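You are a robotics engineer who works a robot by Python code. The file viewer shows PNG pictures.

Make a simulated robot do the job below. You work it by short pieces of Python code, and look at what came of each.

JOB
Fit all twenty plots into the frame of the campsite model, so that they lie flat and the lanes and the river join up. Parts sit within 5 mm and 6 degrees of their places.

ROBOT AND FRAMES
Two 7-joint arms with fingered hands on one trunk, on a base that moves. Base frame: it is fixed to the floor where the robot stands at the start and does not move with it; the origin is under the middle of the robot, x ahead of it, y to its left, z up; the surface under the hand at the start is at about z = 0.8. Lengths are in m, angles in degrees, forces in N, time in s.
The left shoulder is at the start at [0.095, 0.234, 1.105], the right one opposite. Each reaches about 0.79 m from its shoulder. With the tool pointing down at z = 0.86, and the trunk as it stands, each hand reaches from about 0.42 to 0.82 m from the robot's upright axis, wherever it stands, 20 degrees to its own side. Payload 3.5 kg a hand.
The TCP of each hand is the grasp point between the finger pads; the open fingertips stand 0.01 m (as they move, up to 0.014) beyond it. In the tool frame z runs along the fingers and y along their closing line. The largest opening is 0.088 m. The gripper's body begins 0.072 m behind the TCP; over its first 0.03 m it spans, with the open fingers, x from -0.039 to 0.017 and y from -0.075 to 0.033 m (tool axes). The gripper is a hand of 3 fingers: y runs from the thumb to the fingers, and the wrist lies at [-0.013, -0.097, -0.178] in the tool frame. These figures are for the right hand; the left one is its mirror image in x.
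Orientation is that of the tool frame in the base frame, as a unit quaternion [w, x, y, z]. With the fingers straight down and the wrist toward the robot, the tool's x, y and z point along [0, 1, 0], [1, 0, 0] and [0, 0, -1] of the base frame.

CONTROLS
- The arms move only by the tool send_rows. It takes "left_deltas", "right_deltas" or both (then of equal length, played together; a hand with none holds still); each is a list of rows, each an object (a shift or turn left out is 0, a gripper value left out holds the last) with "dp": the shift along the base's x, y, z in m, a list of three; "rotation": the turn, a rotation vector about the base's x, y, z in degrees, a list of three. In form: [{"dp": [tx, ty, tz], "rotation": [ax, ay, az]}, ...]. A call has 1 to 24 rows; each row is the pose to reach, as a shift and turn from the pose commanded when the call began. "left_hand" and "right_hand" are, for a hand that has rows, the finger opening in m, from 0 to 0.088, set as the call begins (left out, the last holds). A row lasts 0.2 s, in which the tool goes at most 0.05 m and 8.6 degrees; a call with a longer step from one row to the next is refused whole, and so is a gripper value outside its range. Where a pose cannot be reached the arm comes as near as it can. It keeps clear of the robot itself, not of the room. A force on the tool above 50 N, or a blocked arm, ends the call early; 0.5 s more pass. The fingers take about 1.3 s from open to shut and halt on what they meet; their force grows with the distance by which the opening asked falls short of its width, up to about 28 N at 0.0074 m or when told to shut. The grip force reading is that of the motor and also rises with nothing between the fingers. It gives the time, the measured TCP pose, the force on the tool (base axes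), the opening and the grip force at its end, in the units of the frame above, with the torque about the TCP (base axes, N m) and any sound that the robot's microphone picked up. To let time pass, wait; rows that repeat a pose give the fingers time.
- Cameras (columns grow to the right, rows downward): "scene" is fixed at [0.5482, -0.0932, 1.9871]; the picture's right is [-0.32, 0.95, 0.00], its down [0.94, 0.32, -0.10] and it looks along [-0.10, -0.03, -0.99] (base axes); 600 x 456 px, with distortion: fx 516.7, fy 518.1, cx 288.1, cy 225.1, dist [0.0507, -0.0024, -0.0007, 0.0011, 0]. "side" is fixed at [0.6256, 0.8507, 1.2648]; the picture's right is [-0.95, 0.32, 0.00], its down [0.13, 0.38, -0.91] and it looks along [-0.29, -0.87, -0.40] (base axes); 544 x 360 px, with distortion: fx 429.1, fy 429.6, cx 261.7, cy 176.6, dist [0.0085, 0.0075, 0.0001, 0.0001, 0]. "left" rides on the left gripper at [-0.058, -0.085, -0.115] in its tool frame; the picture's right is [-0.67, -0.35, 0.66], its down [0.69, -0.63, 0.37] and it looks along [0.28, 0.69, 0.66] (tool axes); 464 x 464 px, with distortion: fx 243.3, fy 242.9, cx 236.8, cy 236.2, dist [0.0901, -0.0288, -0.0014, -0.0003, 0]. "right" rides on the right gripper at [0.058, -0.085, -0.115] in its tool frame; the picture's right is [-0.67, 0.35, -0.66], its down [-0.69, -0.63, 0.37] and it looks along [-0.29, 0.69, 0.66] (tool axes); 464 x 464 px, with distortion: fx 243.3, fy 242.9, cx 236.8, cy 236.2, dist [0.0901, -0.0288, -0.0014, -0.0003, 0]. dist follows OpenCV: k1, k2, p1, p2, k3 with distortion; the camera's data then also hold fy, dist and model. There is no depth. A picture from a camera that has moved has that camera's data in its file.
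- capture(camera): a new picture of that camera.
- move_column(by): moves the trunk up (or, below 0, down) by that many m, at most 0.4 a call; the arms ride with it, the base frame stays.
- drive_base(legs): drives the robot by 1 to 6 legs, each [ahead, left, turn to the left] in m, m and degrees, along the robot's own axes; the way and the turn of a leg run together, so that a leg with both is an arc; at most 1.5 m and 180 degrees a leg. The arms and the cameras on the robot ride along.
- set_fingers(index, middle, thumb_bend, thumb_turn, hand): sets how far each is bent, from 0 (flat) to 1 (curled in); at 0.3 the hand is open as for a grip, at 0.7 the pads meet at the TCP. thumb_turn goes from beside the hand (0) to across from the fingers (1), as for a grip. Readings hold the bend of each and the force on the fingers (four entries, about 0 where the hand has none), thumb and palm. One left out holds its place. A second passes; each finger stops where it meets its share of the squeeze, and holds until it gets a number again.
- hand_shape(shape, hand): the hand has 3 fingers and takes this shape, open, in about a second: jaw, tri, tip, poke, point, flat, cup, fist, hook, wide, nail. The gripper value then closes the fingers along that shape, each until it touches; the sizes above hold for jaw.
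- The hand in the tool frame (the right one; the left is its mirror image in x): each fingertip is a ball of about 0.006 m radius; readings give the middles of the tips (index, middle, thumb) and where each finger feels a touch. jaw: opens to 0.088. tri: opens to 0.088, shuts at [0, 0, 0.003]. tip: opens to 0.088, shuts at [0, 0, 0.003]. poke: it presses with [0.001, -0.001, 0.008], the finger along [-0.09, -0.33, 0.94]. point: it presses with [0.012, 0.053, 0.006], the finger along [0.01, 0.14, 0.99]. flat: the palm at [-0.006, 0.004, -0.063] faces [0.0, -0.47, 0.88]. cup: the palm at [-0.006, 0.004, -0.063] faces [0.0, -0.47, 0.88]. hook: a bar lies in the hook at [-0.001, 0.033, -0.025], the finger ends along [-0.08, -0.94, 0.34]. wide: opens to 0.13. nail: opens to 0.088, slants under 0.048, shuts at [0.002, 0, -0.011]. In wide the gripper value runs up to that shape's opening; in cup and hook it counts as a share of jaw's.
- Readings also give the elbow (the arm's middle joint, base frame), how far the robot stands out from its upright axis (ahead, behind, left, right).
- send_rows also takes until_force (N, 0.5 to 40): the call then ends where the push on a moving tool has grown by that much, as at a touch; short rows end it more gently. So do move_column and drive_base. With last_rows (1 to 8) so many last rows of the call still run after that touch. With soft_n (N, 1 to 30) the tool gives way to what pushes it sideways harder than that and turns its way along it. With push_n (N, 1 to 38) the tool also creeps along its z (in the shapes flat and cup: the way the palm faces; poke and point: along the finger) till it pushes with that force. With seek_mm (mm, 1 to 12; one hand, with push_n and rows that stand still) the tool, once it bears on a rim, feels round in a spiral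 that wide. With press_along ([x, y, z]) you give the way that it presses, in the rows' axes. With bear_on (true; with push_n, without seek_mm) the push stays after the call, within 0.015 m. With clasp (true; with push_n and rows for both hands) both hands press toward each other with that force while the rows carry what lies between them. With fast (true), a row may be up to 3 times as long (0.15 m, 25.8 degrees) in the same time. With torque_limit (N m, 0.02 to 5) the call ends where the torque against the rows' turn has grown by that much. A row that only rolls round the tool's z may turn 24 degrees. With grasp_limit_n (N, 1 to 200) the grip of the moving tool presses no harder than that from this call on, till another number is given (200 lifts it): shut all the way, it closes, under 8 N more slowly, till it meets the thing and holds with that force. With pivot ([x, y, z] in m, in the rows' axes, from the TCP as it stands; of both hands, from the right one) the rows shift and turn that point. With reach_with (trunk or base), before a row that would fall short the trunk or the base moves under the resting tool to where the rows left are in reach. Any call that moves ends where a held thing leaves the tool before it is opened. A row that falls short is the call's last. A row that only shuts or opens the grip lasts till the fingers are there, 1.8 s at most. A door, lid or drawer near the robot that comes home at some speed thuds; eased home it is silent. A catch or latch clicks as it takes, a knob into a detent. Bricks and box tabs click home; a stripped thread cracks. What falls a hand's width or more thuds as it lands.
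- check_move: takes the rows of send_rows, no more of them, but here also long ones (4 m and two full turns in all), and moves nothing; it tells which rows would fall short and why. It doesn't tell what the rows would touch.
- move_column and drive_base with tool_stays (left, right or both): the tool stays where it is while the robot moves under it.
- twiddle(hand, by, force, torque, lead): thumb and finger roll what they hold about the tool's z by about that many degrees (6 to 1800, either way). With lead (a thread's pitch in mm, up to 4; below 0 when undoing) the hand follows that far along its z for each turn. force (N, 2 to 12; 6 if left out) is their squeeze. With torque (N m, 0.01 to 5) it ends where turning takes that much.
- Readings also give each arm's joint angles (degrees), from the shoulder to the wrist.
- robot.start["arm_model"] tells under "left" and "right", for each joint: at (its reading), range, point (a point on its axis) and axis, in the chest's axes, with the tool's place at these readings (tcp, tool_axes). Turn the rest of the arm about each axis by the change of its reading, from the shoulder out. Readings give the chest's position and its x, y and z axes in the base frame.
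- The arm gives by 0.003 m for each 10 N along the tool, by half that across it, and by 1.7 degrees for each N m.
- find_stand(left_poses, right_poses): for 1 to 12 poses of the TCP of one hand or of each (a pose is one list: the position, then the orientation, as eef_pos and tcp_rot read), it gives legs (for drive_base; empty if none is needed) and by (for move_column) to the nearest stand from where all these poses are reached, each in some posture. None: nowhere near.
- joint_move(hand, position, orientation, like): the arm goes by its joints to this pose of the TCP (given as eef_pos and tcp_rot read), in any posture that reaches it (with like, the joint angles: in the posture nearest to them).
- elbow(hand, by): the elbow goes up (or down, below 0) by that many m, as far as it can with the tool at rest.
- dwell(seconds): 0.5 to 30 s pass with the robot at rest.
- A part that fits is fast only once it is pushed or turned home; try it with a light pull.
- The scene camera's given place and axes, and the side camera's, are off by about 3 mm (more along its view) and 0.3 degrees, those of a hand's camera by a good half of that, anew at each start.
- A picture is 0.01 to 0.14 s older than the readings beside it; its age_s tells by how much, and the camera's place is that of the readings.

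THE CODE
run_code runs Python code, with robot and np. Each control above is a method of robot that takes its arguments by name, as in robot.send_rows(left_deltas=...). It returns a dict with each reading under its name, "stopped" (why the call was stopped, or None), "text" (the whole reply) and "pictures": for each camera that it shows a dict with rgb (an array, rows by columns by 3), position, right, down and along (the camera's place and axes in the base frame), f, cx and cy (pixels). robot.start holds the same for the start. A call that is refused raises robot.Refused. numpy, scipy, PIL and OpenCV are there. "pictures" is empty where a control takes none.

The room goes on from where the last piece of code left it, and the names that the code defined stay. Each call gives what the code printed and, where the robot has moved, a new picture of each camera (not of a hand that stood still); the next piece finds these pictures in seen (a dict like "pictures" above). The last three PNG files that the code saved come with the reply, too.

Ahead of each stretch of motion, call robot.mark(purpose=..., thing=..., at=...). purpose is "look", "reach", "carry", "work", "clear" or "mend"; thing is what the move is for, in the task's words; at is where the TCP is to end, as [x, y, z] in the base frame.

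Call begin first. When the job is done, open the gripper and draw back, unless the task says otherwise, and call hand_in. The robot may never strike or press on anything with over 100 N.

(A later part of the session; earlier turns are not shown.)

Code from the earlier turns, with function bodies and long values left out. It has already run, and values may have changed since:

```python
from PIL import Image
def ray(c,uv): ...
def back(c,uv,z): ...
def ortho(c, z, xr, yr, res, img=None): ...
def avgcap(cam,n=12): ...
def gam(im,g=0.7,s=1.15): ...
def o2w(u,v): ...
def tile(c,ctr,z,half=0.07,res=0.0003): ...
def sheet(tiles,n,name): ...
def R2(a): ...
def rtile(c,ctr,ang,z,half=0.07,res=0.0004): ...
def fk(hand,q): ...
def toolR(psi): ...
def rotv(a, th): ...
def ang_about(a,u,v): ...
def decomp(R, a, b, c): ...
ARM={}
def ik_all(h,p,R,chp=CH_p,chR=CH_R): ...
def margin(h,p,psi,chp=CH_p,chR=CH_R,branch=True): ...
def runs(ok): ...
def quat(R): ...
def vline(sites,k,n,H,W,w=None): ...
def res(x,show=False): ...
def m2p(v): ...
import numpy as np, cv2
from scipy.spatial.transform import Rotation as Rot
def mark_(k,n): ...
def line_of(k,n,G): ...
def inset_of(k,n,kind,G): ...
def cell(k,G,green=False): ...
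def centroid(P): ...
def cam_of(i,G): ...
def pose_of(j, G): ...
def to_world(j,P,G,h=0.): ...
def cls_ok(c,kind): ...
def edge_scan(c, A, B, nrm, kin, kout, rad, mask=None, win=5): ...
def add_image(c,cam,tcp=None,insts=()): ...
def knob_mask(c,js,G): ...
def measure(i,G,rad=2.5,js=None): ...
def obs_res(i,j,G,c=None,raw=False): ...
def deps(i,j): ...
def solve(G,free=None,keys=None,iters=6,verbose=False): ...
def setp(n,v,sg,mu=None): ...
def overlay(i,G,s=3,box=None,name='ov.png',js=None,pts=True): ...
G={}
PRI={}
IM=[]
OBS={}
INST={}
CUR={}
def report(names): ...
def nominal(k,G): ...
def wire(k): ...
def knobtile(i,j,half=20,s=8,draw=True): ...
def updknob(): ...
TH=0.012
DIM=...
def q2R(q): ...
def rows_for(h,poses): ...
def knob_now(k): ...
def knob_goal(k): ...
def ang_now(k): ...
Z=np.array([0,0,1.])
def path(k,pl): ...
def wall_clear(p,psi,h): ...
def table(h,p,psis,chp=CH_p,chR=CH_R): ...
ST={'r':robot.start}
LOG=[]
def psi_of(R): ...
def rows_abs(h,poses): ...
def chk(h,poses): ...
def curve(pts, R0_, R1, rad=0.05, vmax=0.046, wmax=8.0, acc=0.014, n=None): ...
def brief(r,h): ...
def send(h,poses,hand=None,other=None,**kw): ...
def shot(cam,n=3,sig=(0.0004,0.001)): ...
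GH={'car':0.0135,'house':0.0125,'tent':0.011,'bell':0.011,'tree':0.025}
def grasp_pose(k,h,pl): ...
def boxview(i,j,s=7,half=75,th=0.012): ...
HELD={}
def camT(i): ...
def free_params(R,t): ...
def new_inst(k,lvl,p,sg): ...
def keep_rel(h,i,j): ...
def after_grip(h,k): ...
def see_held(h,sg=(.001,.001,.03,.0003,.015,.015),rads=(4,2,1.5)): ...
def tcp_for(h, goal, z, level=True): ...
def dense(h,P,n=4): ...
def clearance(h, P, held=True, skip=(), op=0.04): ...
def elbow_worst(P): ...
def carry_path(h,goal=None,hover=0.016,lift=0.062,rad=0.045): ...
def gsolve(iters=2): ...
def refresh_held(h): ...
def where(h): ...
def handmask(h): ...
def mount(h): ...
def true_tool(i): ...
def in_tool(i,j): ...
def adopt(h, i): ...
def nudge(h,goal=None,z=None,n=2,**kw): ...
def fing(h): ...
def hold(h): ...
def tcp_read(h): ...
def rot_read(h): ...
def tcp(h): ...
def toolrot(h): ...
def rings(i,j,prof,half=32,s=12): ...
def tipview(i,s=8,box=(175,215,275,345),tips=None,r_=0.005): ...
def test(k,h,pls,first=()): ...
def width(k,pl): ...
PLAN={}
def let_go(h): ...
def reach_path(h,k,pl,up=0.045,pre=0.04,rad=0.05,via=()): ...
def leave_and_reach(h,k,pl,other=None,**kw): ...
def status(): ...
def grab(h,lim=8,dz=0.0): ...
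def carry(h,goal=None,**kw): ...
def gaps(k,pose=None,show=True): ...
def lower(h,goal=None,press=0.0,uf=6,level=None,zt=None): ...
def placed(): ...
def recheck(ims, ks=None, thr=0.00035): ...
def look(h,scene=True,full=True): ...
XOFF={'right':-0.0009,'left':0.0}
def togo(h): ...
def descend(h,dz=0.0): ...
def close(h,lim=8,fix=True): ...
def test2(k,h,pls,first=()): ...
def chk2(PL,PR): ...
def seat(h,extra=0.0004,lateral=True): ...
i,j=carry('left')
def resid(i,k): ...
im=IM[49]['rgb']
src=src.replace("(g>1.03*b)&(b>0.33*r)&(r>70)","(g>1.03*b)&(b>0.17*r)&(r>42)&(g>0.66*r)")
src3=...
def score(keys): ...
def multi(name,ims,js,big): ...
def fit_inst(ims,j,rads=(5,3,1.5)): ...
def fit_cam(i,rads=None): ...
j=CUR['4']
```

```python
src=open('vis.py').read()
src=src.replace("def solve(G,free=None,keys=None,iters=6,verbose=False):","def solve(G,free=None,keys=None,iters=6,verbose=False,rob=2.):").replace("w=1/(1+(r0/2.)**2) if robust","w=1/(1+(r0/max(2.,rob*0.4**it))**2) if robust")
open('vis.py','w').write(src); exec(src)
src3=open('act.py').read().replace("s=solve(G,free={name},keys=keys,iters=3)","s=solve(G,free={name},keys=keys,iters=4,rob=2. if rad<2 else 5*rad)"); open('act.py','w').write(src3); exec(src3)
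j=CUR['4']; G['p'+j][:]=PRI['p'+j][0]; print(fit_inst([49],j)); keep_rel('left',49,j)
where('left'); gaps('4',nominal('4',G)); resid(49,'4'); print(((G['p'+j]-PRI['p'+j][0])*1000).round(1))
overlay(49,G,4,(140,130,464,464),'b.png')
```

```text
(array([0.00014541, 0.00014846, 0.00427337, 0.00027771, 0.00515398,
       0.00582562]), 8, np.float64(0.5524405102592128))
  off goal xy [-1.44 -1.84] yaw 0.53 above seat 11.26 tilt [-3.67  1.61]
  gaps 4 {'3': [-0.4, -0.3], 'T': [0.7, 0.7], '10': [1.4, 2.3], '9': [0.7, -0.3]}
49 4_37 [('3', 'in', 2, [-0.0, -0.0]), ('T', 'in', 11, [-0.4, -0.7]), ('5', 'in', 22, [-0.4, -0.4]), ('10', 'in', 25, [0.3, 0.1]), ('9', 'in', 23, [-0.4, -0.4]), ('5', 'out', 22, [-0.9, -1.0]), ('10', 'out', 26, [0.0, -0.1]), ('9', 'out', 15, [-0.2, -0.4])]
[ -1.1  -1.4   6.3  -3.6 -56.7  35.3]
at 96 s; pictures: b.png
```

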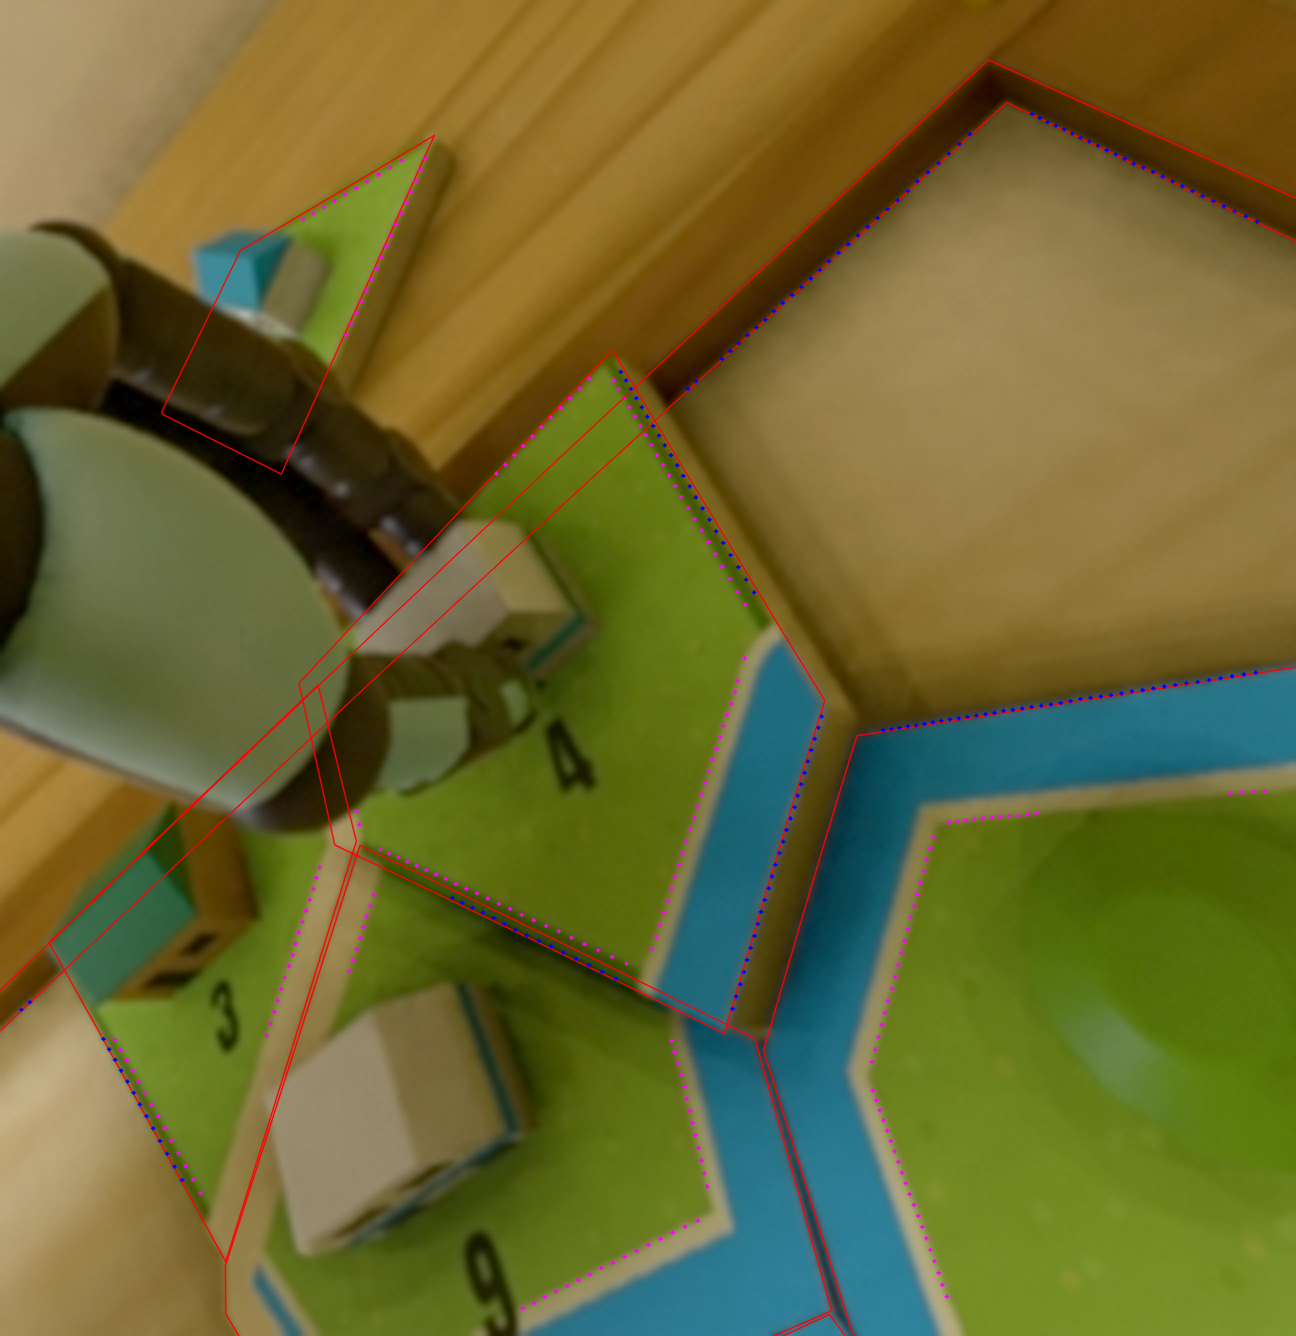

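```python
j=CUR['4']; PRI['p'+j]=(PRI['p'+j][0],[.003,.003,.08,.005,.08,.08])
print(fit_inst([49],j)); keep_rel('left',49,j); where('left'); resid(49,'4'); print('knob in tool',(in_tool(49,j)*1000).round(1))
P_,L_=cell('4',G); print(L_,((to_world(j,P_,G,-TH)[:,2]-G['zp'][0])*1000).round(1))
i1=shot('side',4); i2=shot('scene',4)
measure(i1,G,1.5); measure(i2,G,1.5); resid(i2,'4')
overlay(i1,G,12,(140,135,240,205),'a.png',pts=False); overlay(i2,G,12,(215,200,315,290),'b.png')
Image.fromarray(np.hstack([cv2.resize(gam(IM[i_]['rgb'],0.45)[235:345,205:315],None,fx=7,fy=7,interpolation=cv2.INTER_CUBIC) for i_ in(48,49)])).save('c.png')
print(LOG[-1]['text'][:900])
```

```text
(array([0.00015821, 0.00014234, 0.00340204, 0.00023352, 0.00999784,
       0.00608797]), 7, np.float64(0.06594691304144303))
  off goal xy [-0.77 -1.14] yaw 0.27 above seat 9.71 tilt [-2.98  0.69]
49 4_37 [('T', 'in', 11, [0.1, -0.1]), ('5', 'in', 23, [0.0, 0.1]), ('10', 'in', 25, [0.0, 0.0]), ('9', 'in', 23, [0.0, -0.0]), ('5', 'out', 23, [-0.5, -0.4]), ('10', 'out', 26, [-0.1, 0.0]), ('9', 'out', 15, [0.2, -0.0])]
knob in tool [ 1.8 -1.1 17.2]
['3', 'T', '5', '10', '9'] [-4.8 -5.  -0.5 -0.2 -1.7]
51 4_37 [('3', 'in', 3, [-0.1, -0.1]), ('T', 'in', 2, [0.1, 0.1]), ('5', 'in', 5, [-0.2, -0.2]), ('9', 'in', 2, [0.3, 0.3])]
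clock: 96.0
left_eef_pos: [0.5088, -0.1791, 0.8492]
left_tcp_rot: [0.002, 0.708, 0.706, 0.002]
left_force: [0.0, 0.3, -0.8]
left_moment: [0.01, -0.01, 0.0]
left_finger_gap: 0.0137
left_grasp_force: 8.0
left_shape: jaw
left_bend: [0.64, 0.64, 0.63, 1.0]
left_finger forces: [4.4, 2.5, 0.1, 0.0, 6.8, 0.0]
left_fingertips: [[-0.0047, 0.0121, 0.0034], [0.0097, 0.0123, 0.0032], [0.0002, -0.0135, 0.0017]]
left_touch: [[-0.0046, 0.0088, 0.0034], [0.0087, 0.0099, 0.0039], [-0.0003, -0.0088, 0.0019]]
left_joint angles: [88.3, -1.1, -66.4, 70.3, 67.4, -110.1, 119.5]
left_elbow: [0.3594, 0.1193, 1.021]
right_eef_pos: [0.6202, -0.4106, 0.899]
right_tcp_rot: [-0.001, 0.906, 0.424, 0.001]
right_force: [0.2, 0.1, 0.4]
right_moment: [-0.03, -0.04, 0.01]
right_finger_gap: 0.0366
right_grasp_force: 0.0
right_shape: jaw
right_bend: [0.52, 0.52, 0.53, 1.0]
right_finger forces: [0.0, 0.0, 0.0, 0.1, 0.1, 0.0]
at 96 s; pictures: a.png, b.png, c.png
```

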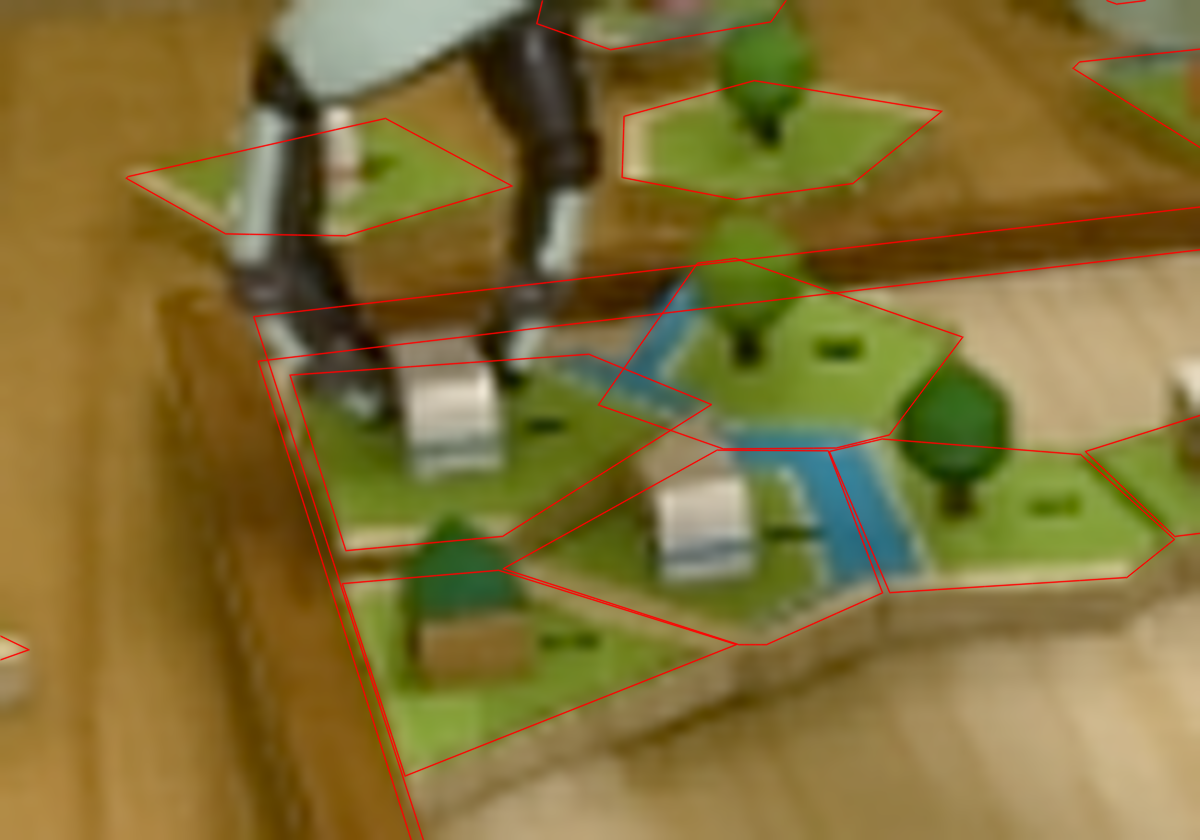

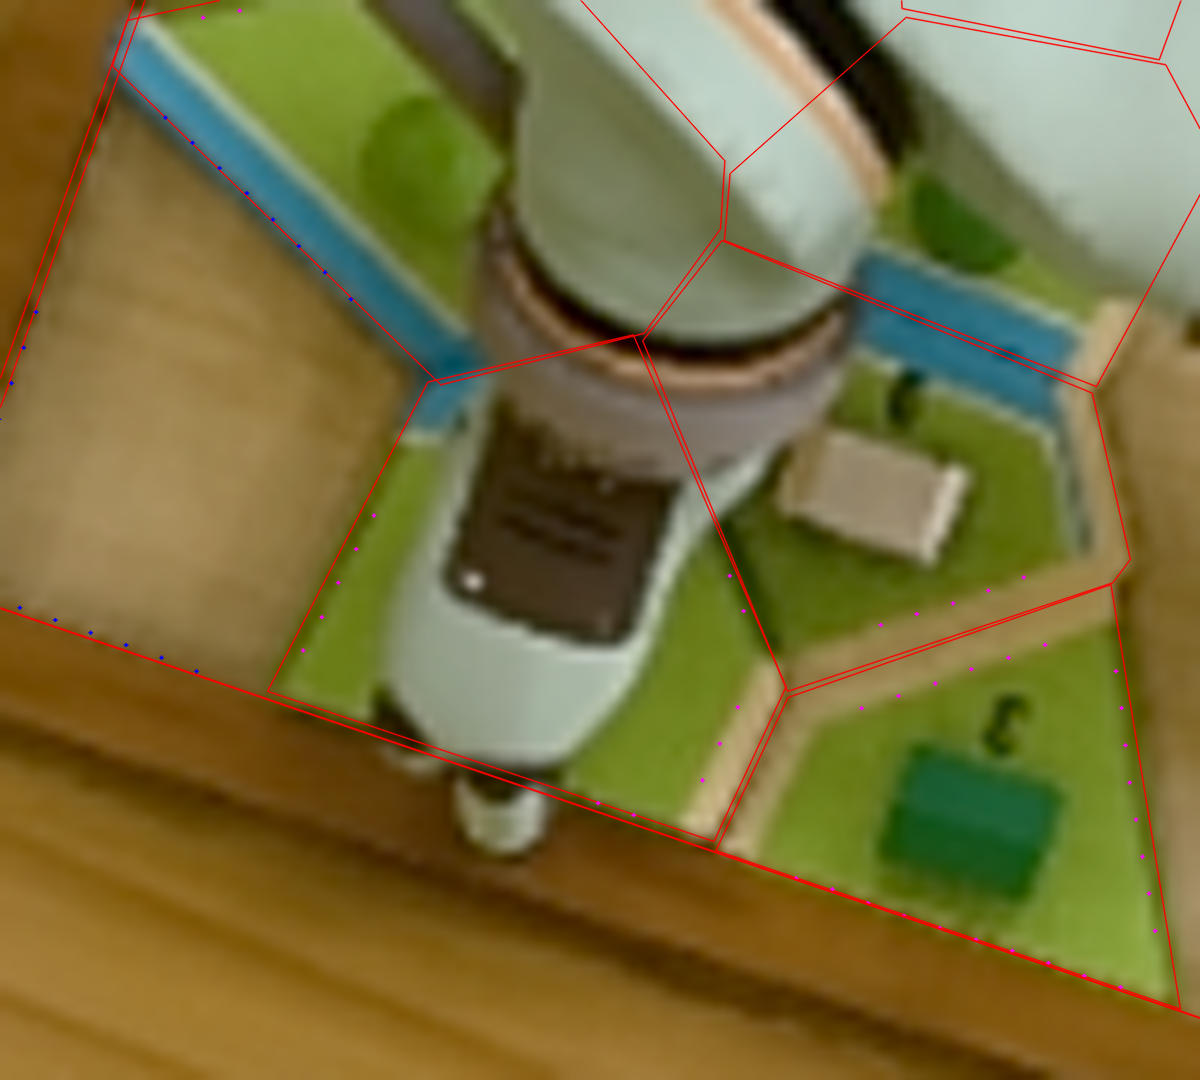

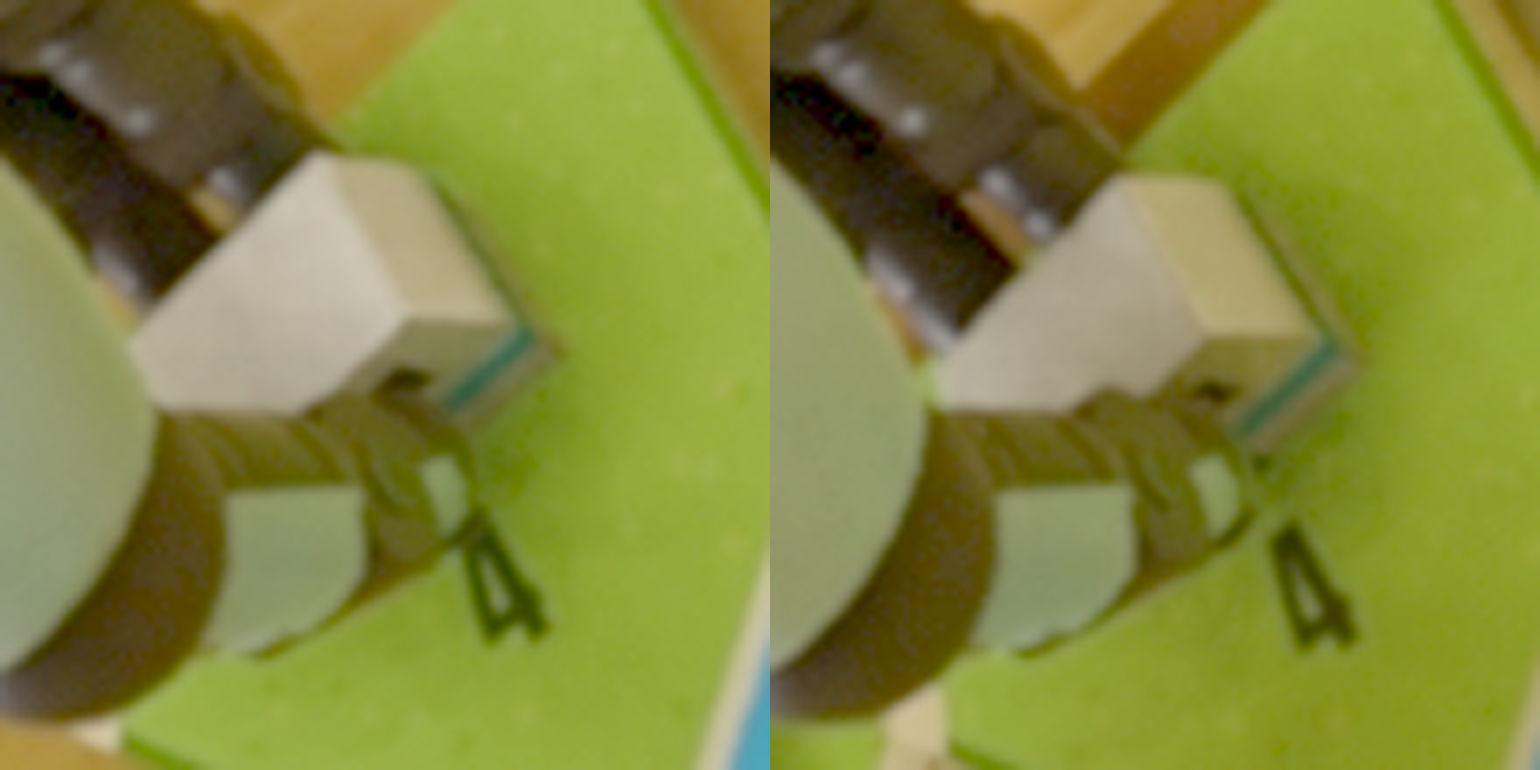

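```python
src3=open('act.py').read().replace("sg=(.002,.002,.08,.0005,.03,.03)","sg=(.002,.002,.08,.0015,.04,.04)"); open('act.py','w').write(src3); exec(src3)
h='left'; p,R=tcp_for(h,nominal('4',G)+[0,-0.0003,0],G['zp'][0]-0.0004,level=True); a,Ra=tcp(h),toolrot(h); rv=Rot.from_matrix(R@Ra.T).as_rotvec(); dz=a[2]-p[2]
P=[(np.array([*(a[:2]+(p[:2]-a[:2])*u),a[2]-dz*f]),Rot.from_rotvec(rv*u).as_matrix()@Ra) for u,f in((0.5,0.08),(0.9,0.3),(1,0.6),(1,0.87),(1,1))]
r=send(h,P,until_force=9); fing(h)
i,j=see_held(h,sg=(.002,.002,.08,.002,.05,.05)); recheck([i]); gaps('4'); status(); print('knob in tool',(in_tool(i,j)*1000).round(1))
overlay(i,G,4,(140,130,464,464),'b.png')
```

```text
t=97.4 stopped: None | left [0.5108, -0.179, 0.8381] psi -0.58 err [-1.6 -0.2  0.8] [-0.02  0.48  0.03] F [-1.0, 0.1, 0.9] gap 0.0137 grip 7.5 q [95, -1, -75, 66, 74, -105, 120] elb [0.3599, 0.108, 1.0428] out 0.525 {}
  fingers [4.5, 2.3, 0.1, 0.0, 7.4, 0.1] [[-0.0047, 0.0121, 0.0034], [0.0097, 0.0123, 0.0032], [0.0002, -0.0135, 0.0017]] [[-0.0041, 0.0095, 0.0032], [0.0097, 0.0092, 0.0029], [0.0003, -0.0093, 0.0023]]
  cam 52 corr [-0.3 -1.3  0.8 -0.4  0.1 -0.5] sd [0.03 0.05 0.07 0.53 0.74 0.38] n 21 rms 0.13
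  held 4 slip [ 0.1 -0.1  2.4 -0.1 -8.7 -6.9] sd [0.13 0.13 3.5  0.23 4.75 5.12] n 8 rms 0.09
  off goal xy [ 0.33 -1.25] yaw 0.05 above seat -0.10 tilt [-0.29  0.  ]
  gaps 4 {'3': [0.9, 0.8], 'T': [0.4, 0.3], '10': [1.0, 1.9], '9': [1.9, 0.9]}
 3:(0.4,-1.3,0.0°) 8:(0.3,0.0,0.2°) 9:(0.2,-0.8,-0.8°) 10:(-0.6,-0.5,1.3°) 16:(0.0,0.7,0.1°) 18:(0.1,-0.9,-0.8°)
knob in tool [ 1.7 -1.  17.2]
at 97 s; pictures: scene, left, side, b.png
```

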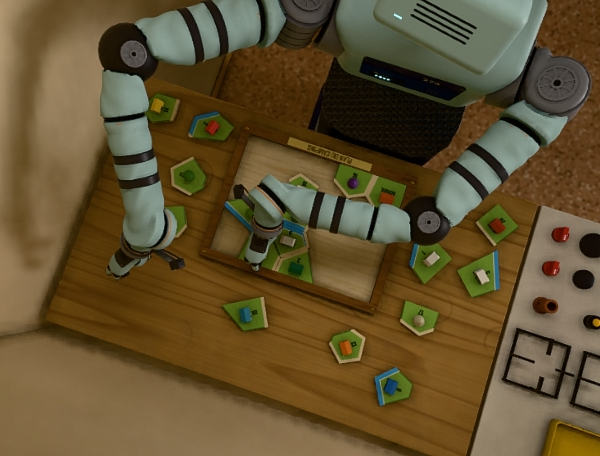

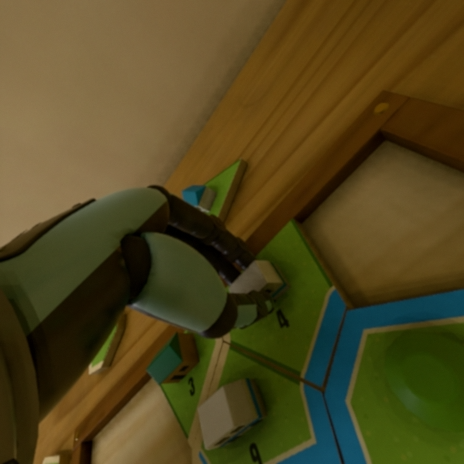

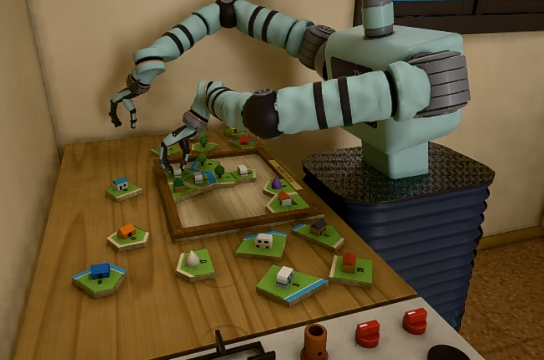

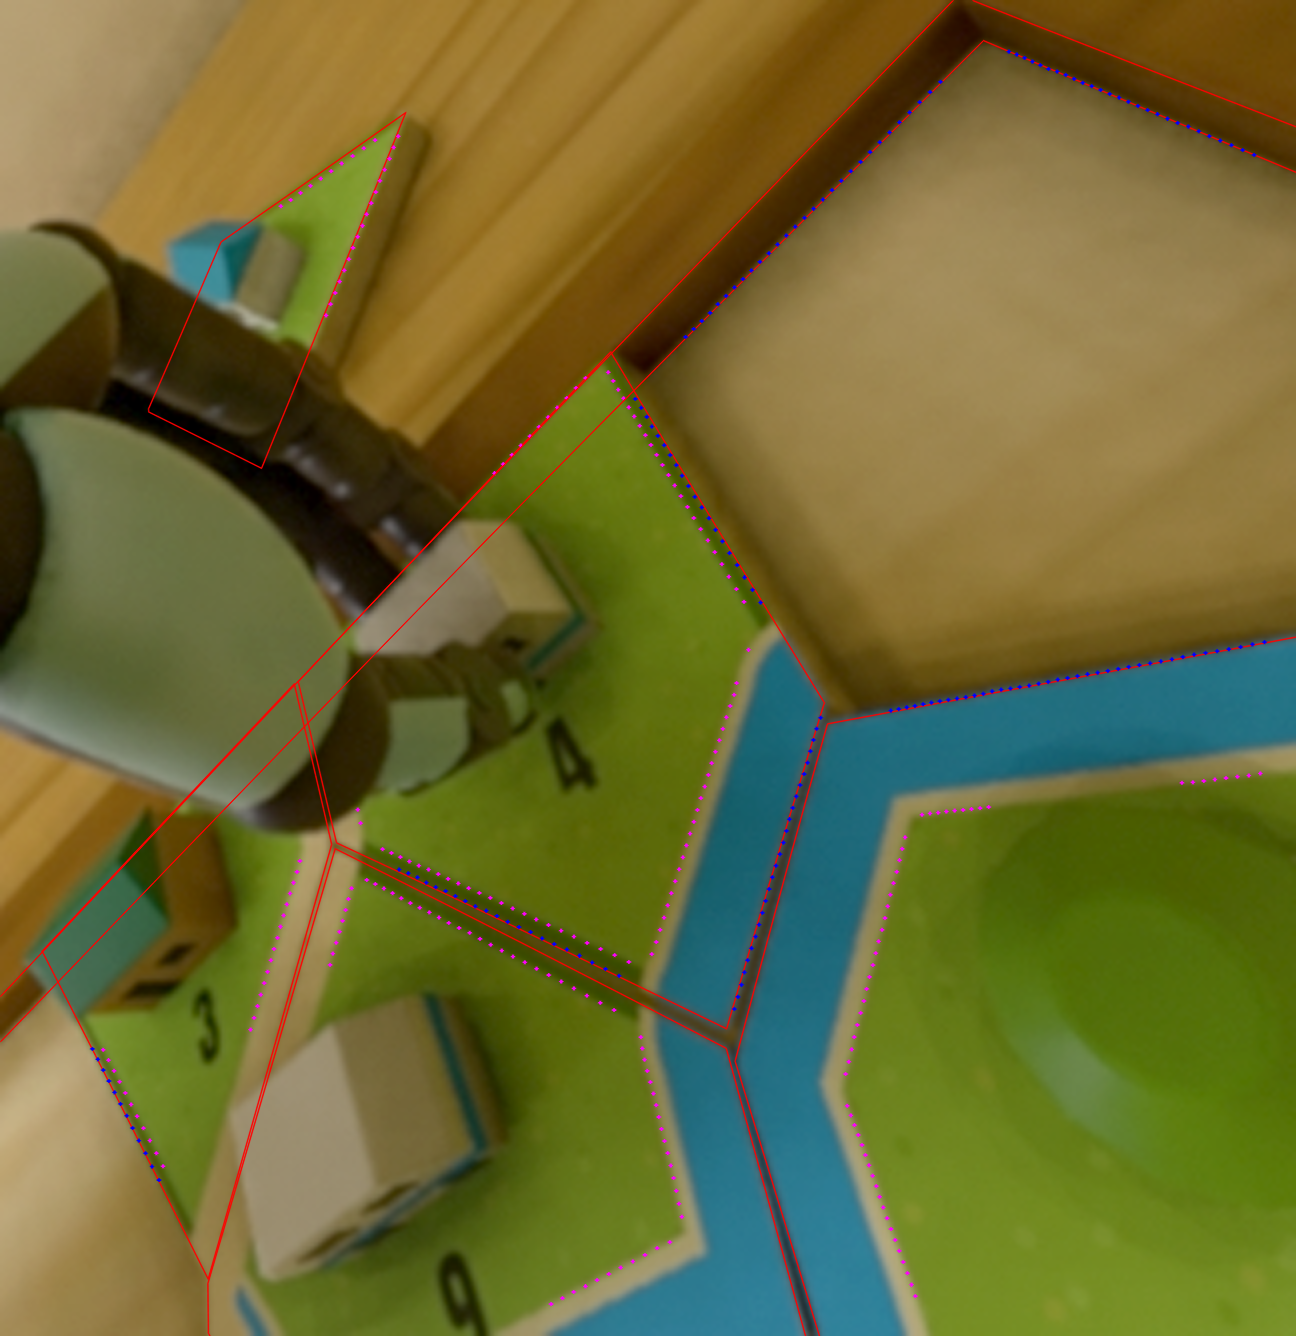

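```python
src3=open('act.py').read().replace("hover=0.016,lift=0.062","hover=0.019,lift=0.066").replace("Z*0.016","Z*0.019"); open('act.py','w').write(src3); exec(src3)
r=nudge('left',goal=nominal('4',G)+[0,0.0003,0],z=G['zp'][0]+0.0004)
i,j=see_held('left',sg=(.002,.002,.08,.001,.03,.03)); recheck([i]); gaps('4'); status()
adopt('left',i); f=[(tcp('left')+Z*0.05,toolrot('left'))]
test2('13','left',(0,),first=f); test2('6','left',(0,90),first=f); test2('17','left',(-60,-45),first=f)
p,R=grasp_pose('6','left',0); print(robot.find_stand(left_poses=[list(p)+quat(R),list(p+Z*0.06)+quat(R),list(knob_goal('6')+Z*0.01)+quat(toolR(0))])['text'])
```

```text
t=98.1 stopped: None | left [0.5106, -0.176, 0.8423] psi -0.67 err [-1.5  1.2  4.5] [-0.18  0.32 -0.  ] F [0.5, -0.2, -0.5] gap 0.0137 grip 8.1 q [94, -1, -75, 68, 74, -105, 121] elb [0.3657, 0.113, 1.0464] out 0.525 {}
  cam 53 corr [-0.2  0.5 -0.1 -1.  -0.9 -0.9] sd [0.04 0.06 0.08 0.59 0.77 0.37] n 20 rms 0.23
  held 4 slip [ -0.1  -0.3  -5.4  -0.  -12.2   2.6] sd [0.16 0.15 3.49 0.22 9.06 5.75] n 6 rms 0.06
  off goal xy [0.09 0.68] yaw -0.28 above seat 1.70 tilt [-1.12  0.12]
  moved 3 [ 0.09  0.48 -0.07]
  gaps 4 {'3': [-0.6, -0.5], 'T': [0.4, 0.8], '10': [1.8, 2.9], '9': [0.1, -0.6]}
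 3:(0.5,-0.8,-0.1°) 8:(0.3,0.0,0.2°) 9:(0.2,-0.8,-0.8°) 10:(-0.6,-0.5,1.3°) 16:(0.0,0.7,0.1°) 18:(0.1,-0.9,-0.8°)
13 left 0 pick psi -54 wrist dist [0.522 0.341] every row is in reach
6 left 0 pick psi -95 wrist dist [0.63 0.34] left hand would fall short: row 2, 3, 4 (row 2: the arm is stretched; short by 0.034 m and 8.0 degrees; another posture of the arm reaches the last pose; with reach_with the robot looks for a place from which the rows are in reach)
6 left 90 pick psi -5 wrist dist [0.517 0.471] left hand would fall short: row 5, 6 (row 5: the arm would meet the robot's body; short by 0.053 m and 16.0 degrees; another posture of the arm reaches the last pose; with reach_with the robot looks for a place from which the rows are in reach)
17 left -60 pick psi -61 wrist dist [0.428 0.314] every row is in reach
17 left -45 pick psi -46 wrist dist [0.406 0.314] every row is in reach
legs: [[0.075, 0.0, 0.0], [0.0, 0.0, -15.0]]
by: 0.0
at 98 s; pictures: scene, side
```

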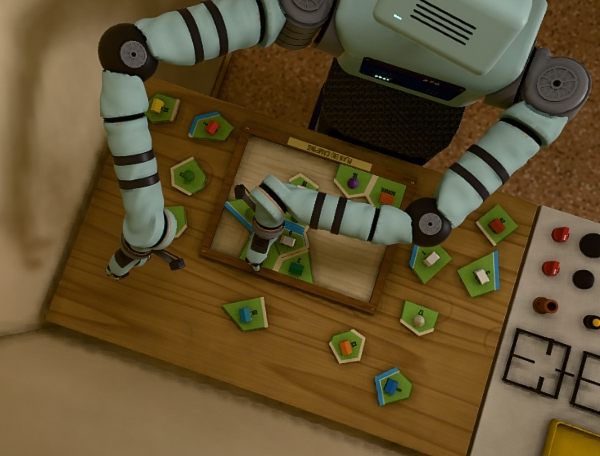

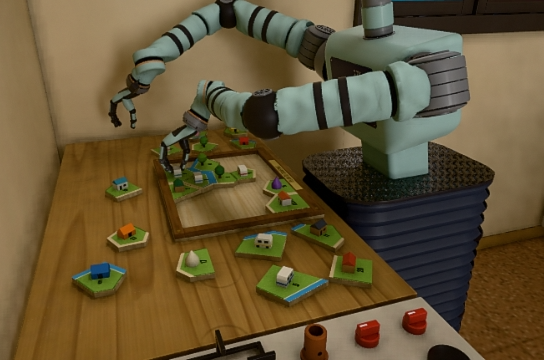

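```python
r=nudge('left',goal=nominal('4',G)+[0,0.0002,0],z=G['zp'][0]-0.0003,until_force=9)
i,j=see_held('left',sg=(.002,.002,.08,.001,.03,.03)); recheck([i]); gaps('4'); status()
adopt('left',i); f=[(tcp('left')+Z*0.05,toolrot('left'))]
p,R=grasp_pose('6','left',0)
for dx in(0,0.02,0.05): print(dx,chk('left',f+[(p+[dx,0,0.06],R),(p+[dx,0,0],R)]))
print(robot.find_stand(left_poses=[list(p)+quat(R)])['text'])
```

```text
t=98.8 stopped: None | left [0.5101, -0.1781, 0.8395] psi -0.50 err [-1.9 -0.4  3.7] [ 0.06  0.4  -0.12] F [0.8, 0.8, 1.6] gap 0.0137 grip 8.0 q [94, -1, -75, 67, 74, -105, 120] elb [0.3671, 0.1097, 1.0449] out 0.525 {}
  cam 54 corr [-0.2  0.5  0.9 -2.3 -1.7 -1. ] sd [0.03 0.05 0.07 0.53 0.76 0.39] n 21 rms 0.19
  held 4 slip [ 0.1  0.3  4.5  0.1 12.5 -4.5] sd [0.15 0.15 3.43 0.22 9.32 5.94] n 7 rms 0.08
  off goal xy [0.43 0.25] yaw -0.02 above seat -0.31 tilt [-0.28 -0.11]
  gaps 4 {'3': [-0.2, -0.2], 'T': [0.2, 0.3], '10': [1.9, 2.8], '9': [0.8, -0.2]}
 3:(0.5,-0.8,-0.1°) 8:(0.3,0.0,0.2°) 9:(0.2,-0.8,-0.8°) 10:(-0.6,-0.5,1.3°) 16:(0.0,0.7,0.1°) 18:(0.1,-0.9,-0.8°)
0 left hand would fall short: row 2, 3 (row 2: the arm is stretched; short by 0.033 m and 8.0 degrees; the last pose is in reach with the trunk moved by -0.15 m; with reach_with the robot looks for a place from which the rows are in reach)
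0.02 left hand would fall short: row 2, 3 (row 2: the arm is stretched; short by 0.054 m and 12.0 degrees; the last pose is in reach with the trunk moved by -0.1 m; with reach_with the robot looks for a place from which the rows are in reach)
0.05 left hand would fall short: row 2, 3 (row 2: the arm is stretched; short by 0.085 m and 18.0 degrees; no clear posture reaches the last pose from here; it does with the base 0.1 m ahead and 0.0 to the left and the trunk moved by -0.15; with reach_with the robot looks for a place from which the rows are in reach)
legs: [[0.075, 0.075, 0.0], [0.0, 0.0, -15.0]]
by: 0.0
at 99 s; pictures: scene, side
```

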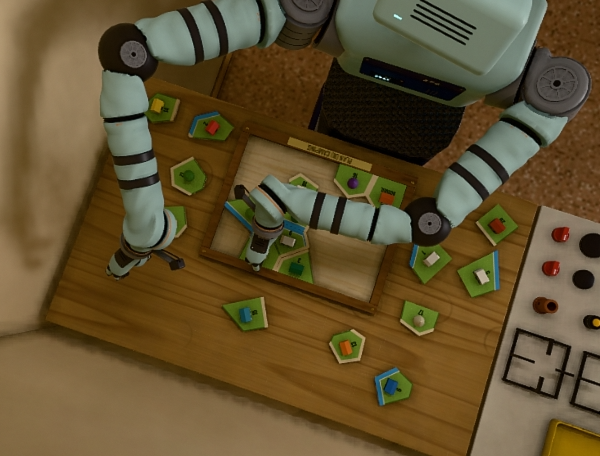

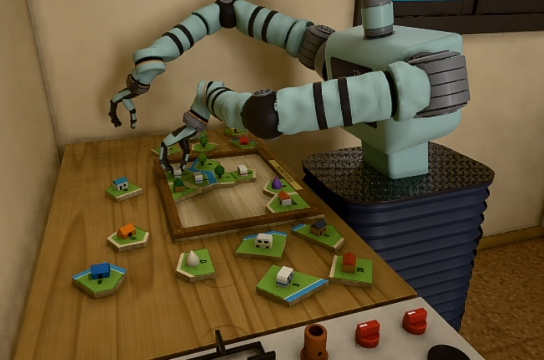

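```python
DIM['tent']=(0.022,0.029,0.011,0.021)
sheet([knobtile(45,'6_0',50,7),knobtile(47,'6_0',50,7),knobtile(45,'6_0',50,7,False),knobtile(8,'13_0',50,7)],2,'a.png')
TILT={}
src2=open('mot.py').read()
src2=src2.replace("ps=ang_now(k)+pl; R=toolR(ps); s=1 if h=='right' else -1","ps=ang_now(k)+pl; R=toolR(ps)@Rot.from_euler('y',TILT.get(k,0),degrees=True).as_matrix(); s=1 if h=='right' else -1")
open('mot.py','w').write(src2); exec(src2)
chp,chR=np.array(ST['r']['chest position']),np.array(ST['r']['chest axes']).T
for th in(12,14,16,18):
    TILT['6']=th; p,R=grasp_pose('6','left',0); Rg=Rot.from_euler('z',-ang_now('6'),degrees=True).as_matrix()@R; g_=knob_goal('6')+Z*0.01
    print(th,R[:,2].round(2),np.linalg.norm(p+R@[0.013,-0.097,-0.178]-(chp+chR@ARM['left']['S'])).round(3),chk('left',f+[(p+Z*0.05,R),(p,R),(p+Z*0.07,R),(g_+Z*0.06,Rg),(g_,Rg)])[:200])
```

```text
12 [ 0.21 -0.02 -0.98] 0.594 every row is in reach
14 [ 0.24 -0.02 -0.97] 0.588 every row is in reach
16 [ 0.27 -0.02 -0.96] 0.582 every row is in reach
18 [ 0.31 -0.03 -0.95] 0.577 every row is in reach
at 99 s; pictures: scene, side, a.png
```

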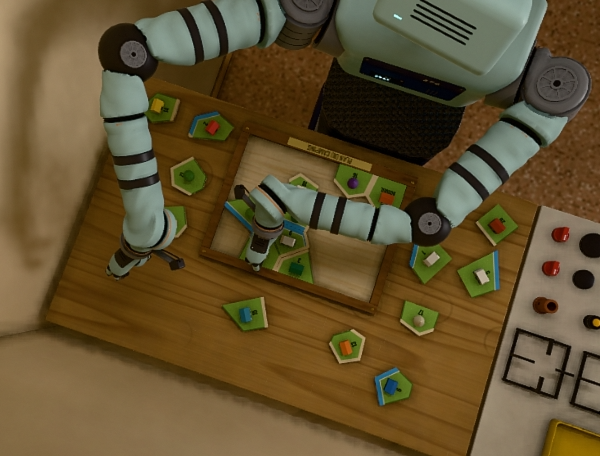

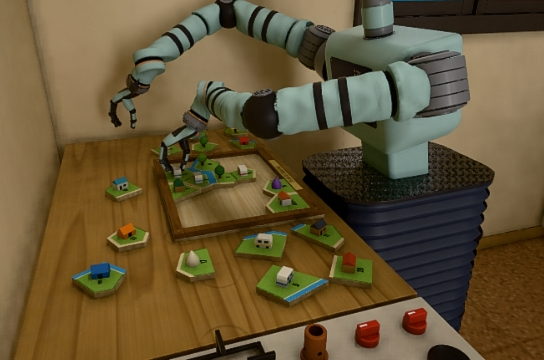

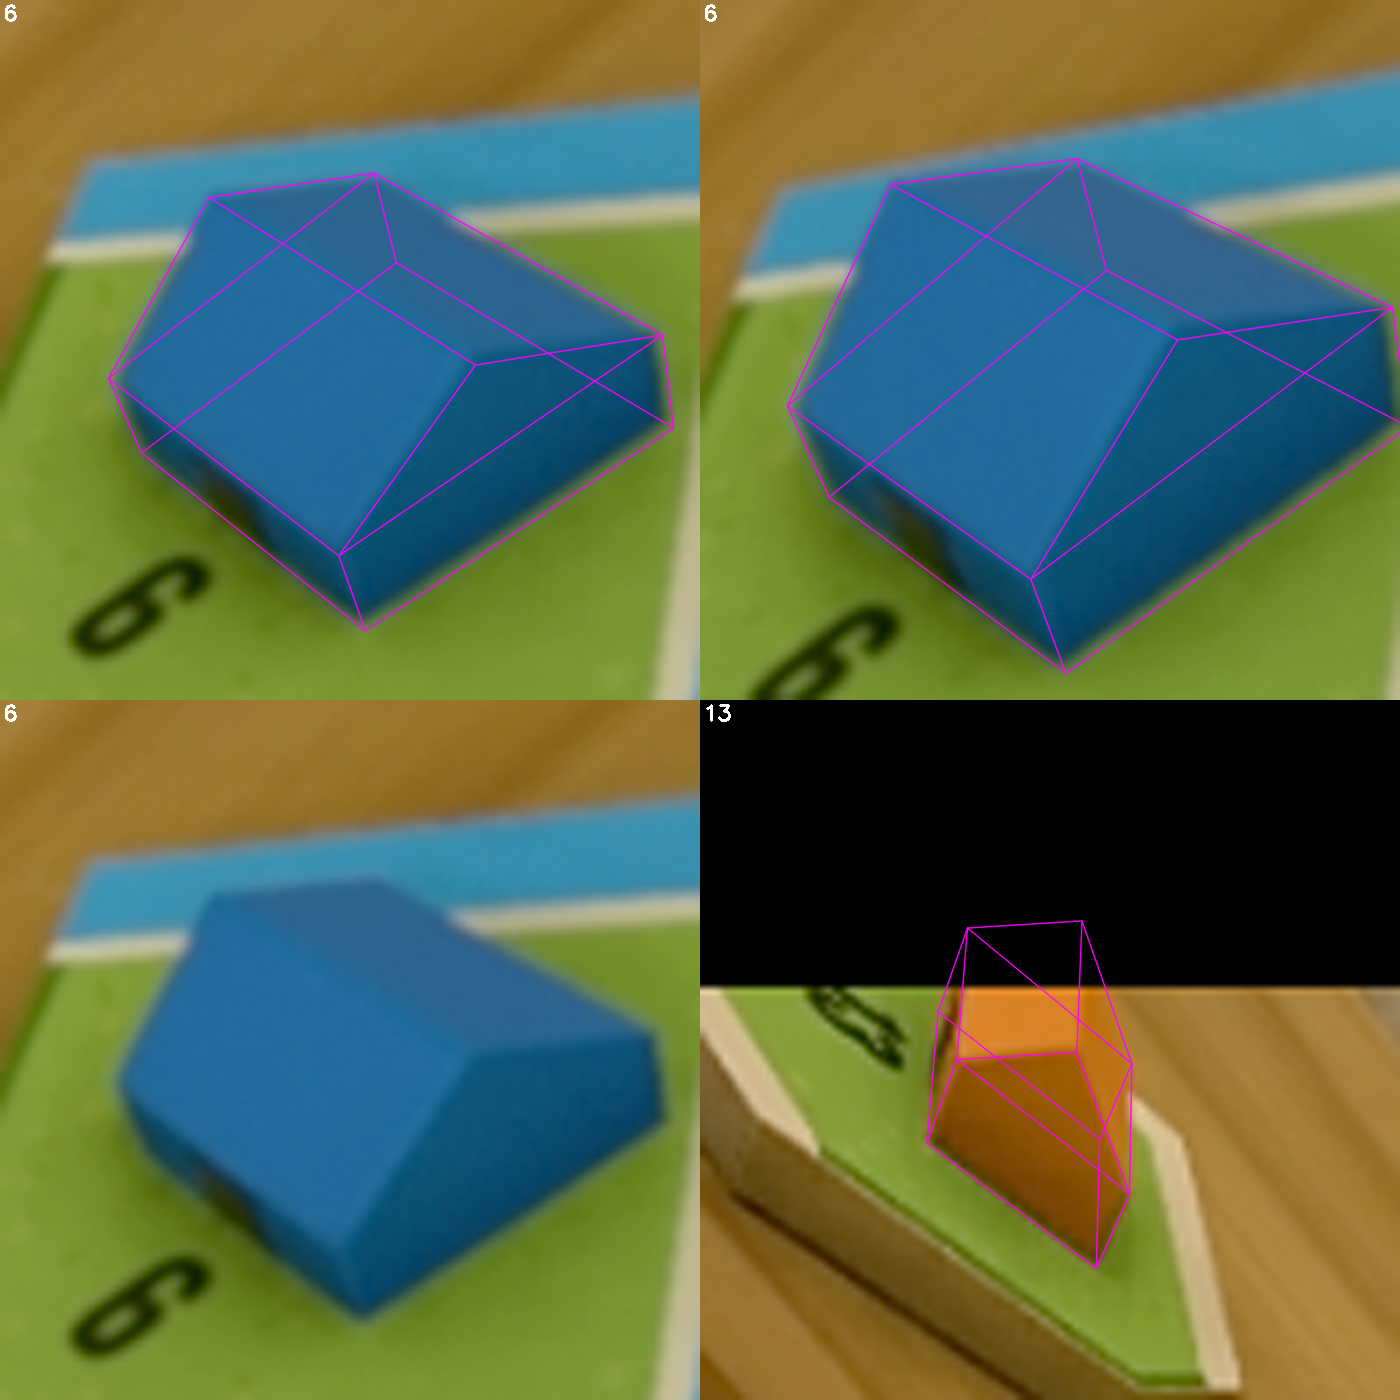

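```python
s=open('mot.py').read(); print(len(s)); print(s[:s.index('def tcp_read')][-4500:])
import inspect
c=robot.capture(camera='scene'); print(type(c), list(c.keys())[:10])
def getrgb(c): 
    return c['pictures'][list(c['pictures'])[0]]['rgb'] if 'pictures' in c else c['rgb']
a=gam(avgcap('scene',2)['rgb']); Image.fromarray(cv2.resize(a,None,fx=2.4,fy=2.4,interpolation=cv2.INTER_CUBIC)).save('sc.png')
a=gam(avgcap('side',2)['rgb']); Image.fromarray(cv2.resize(a,None,fx=2.4,fy=2.4,interpolation=cv2.INTER_CUBIC)).save('sd.png')
print(TILT,GH,XOFF,HELD.keys(),PLAN); status()
```

```text
4081


<class 'dict'> ['stopped', 'text', 'taken', 'pictures']
{'6': 18} {'car': 0.0135, 'house': 0.0125, 'tent': 0.011, 'bell': 0.011, 'tree': 0.025} {'right': -0.0009, 'left': 0.0} dict_keys(['left']) {'right': ('16', -22, 0.024), 'left': ('4', 0, 0.018)}
 3:(0.5,-0.8,-0.1°) 8:(0.3,0.0,0.2°) 9:(0.2,-0.8,-0.8°) 10:(-0.6,-0.5,1.3°) 16:(0.0,0.7,0.1°) 18:(0.1,-0.9,-0.8°)
at 99 s; pictures: sc.png, sd.png
```

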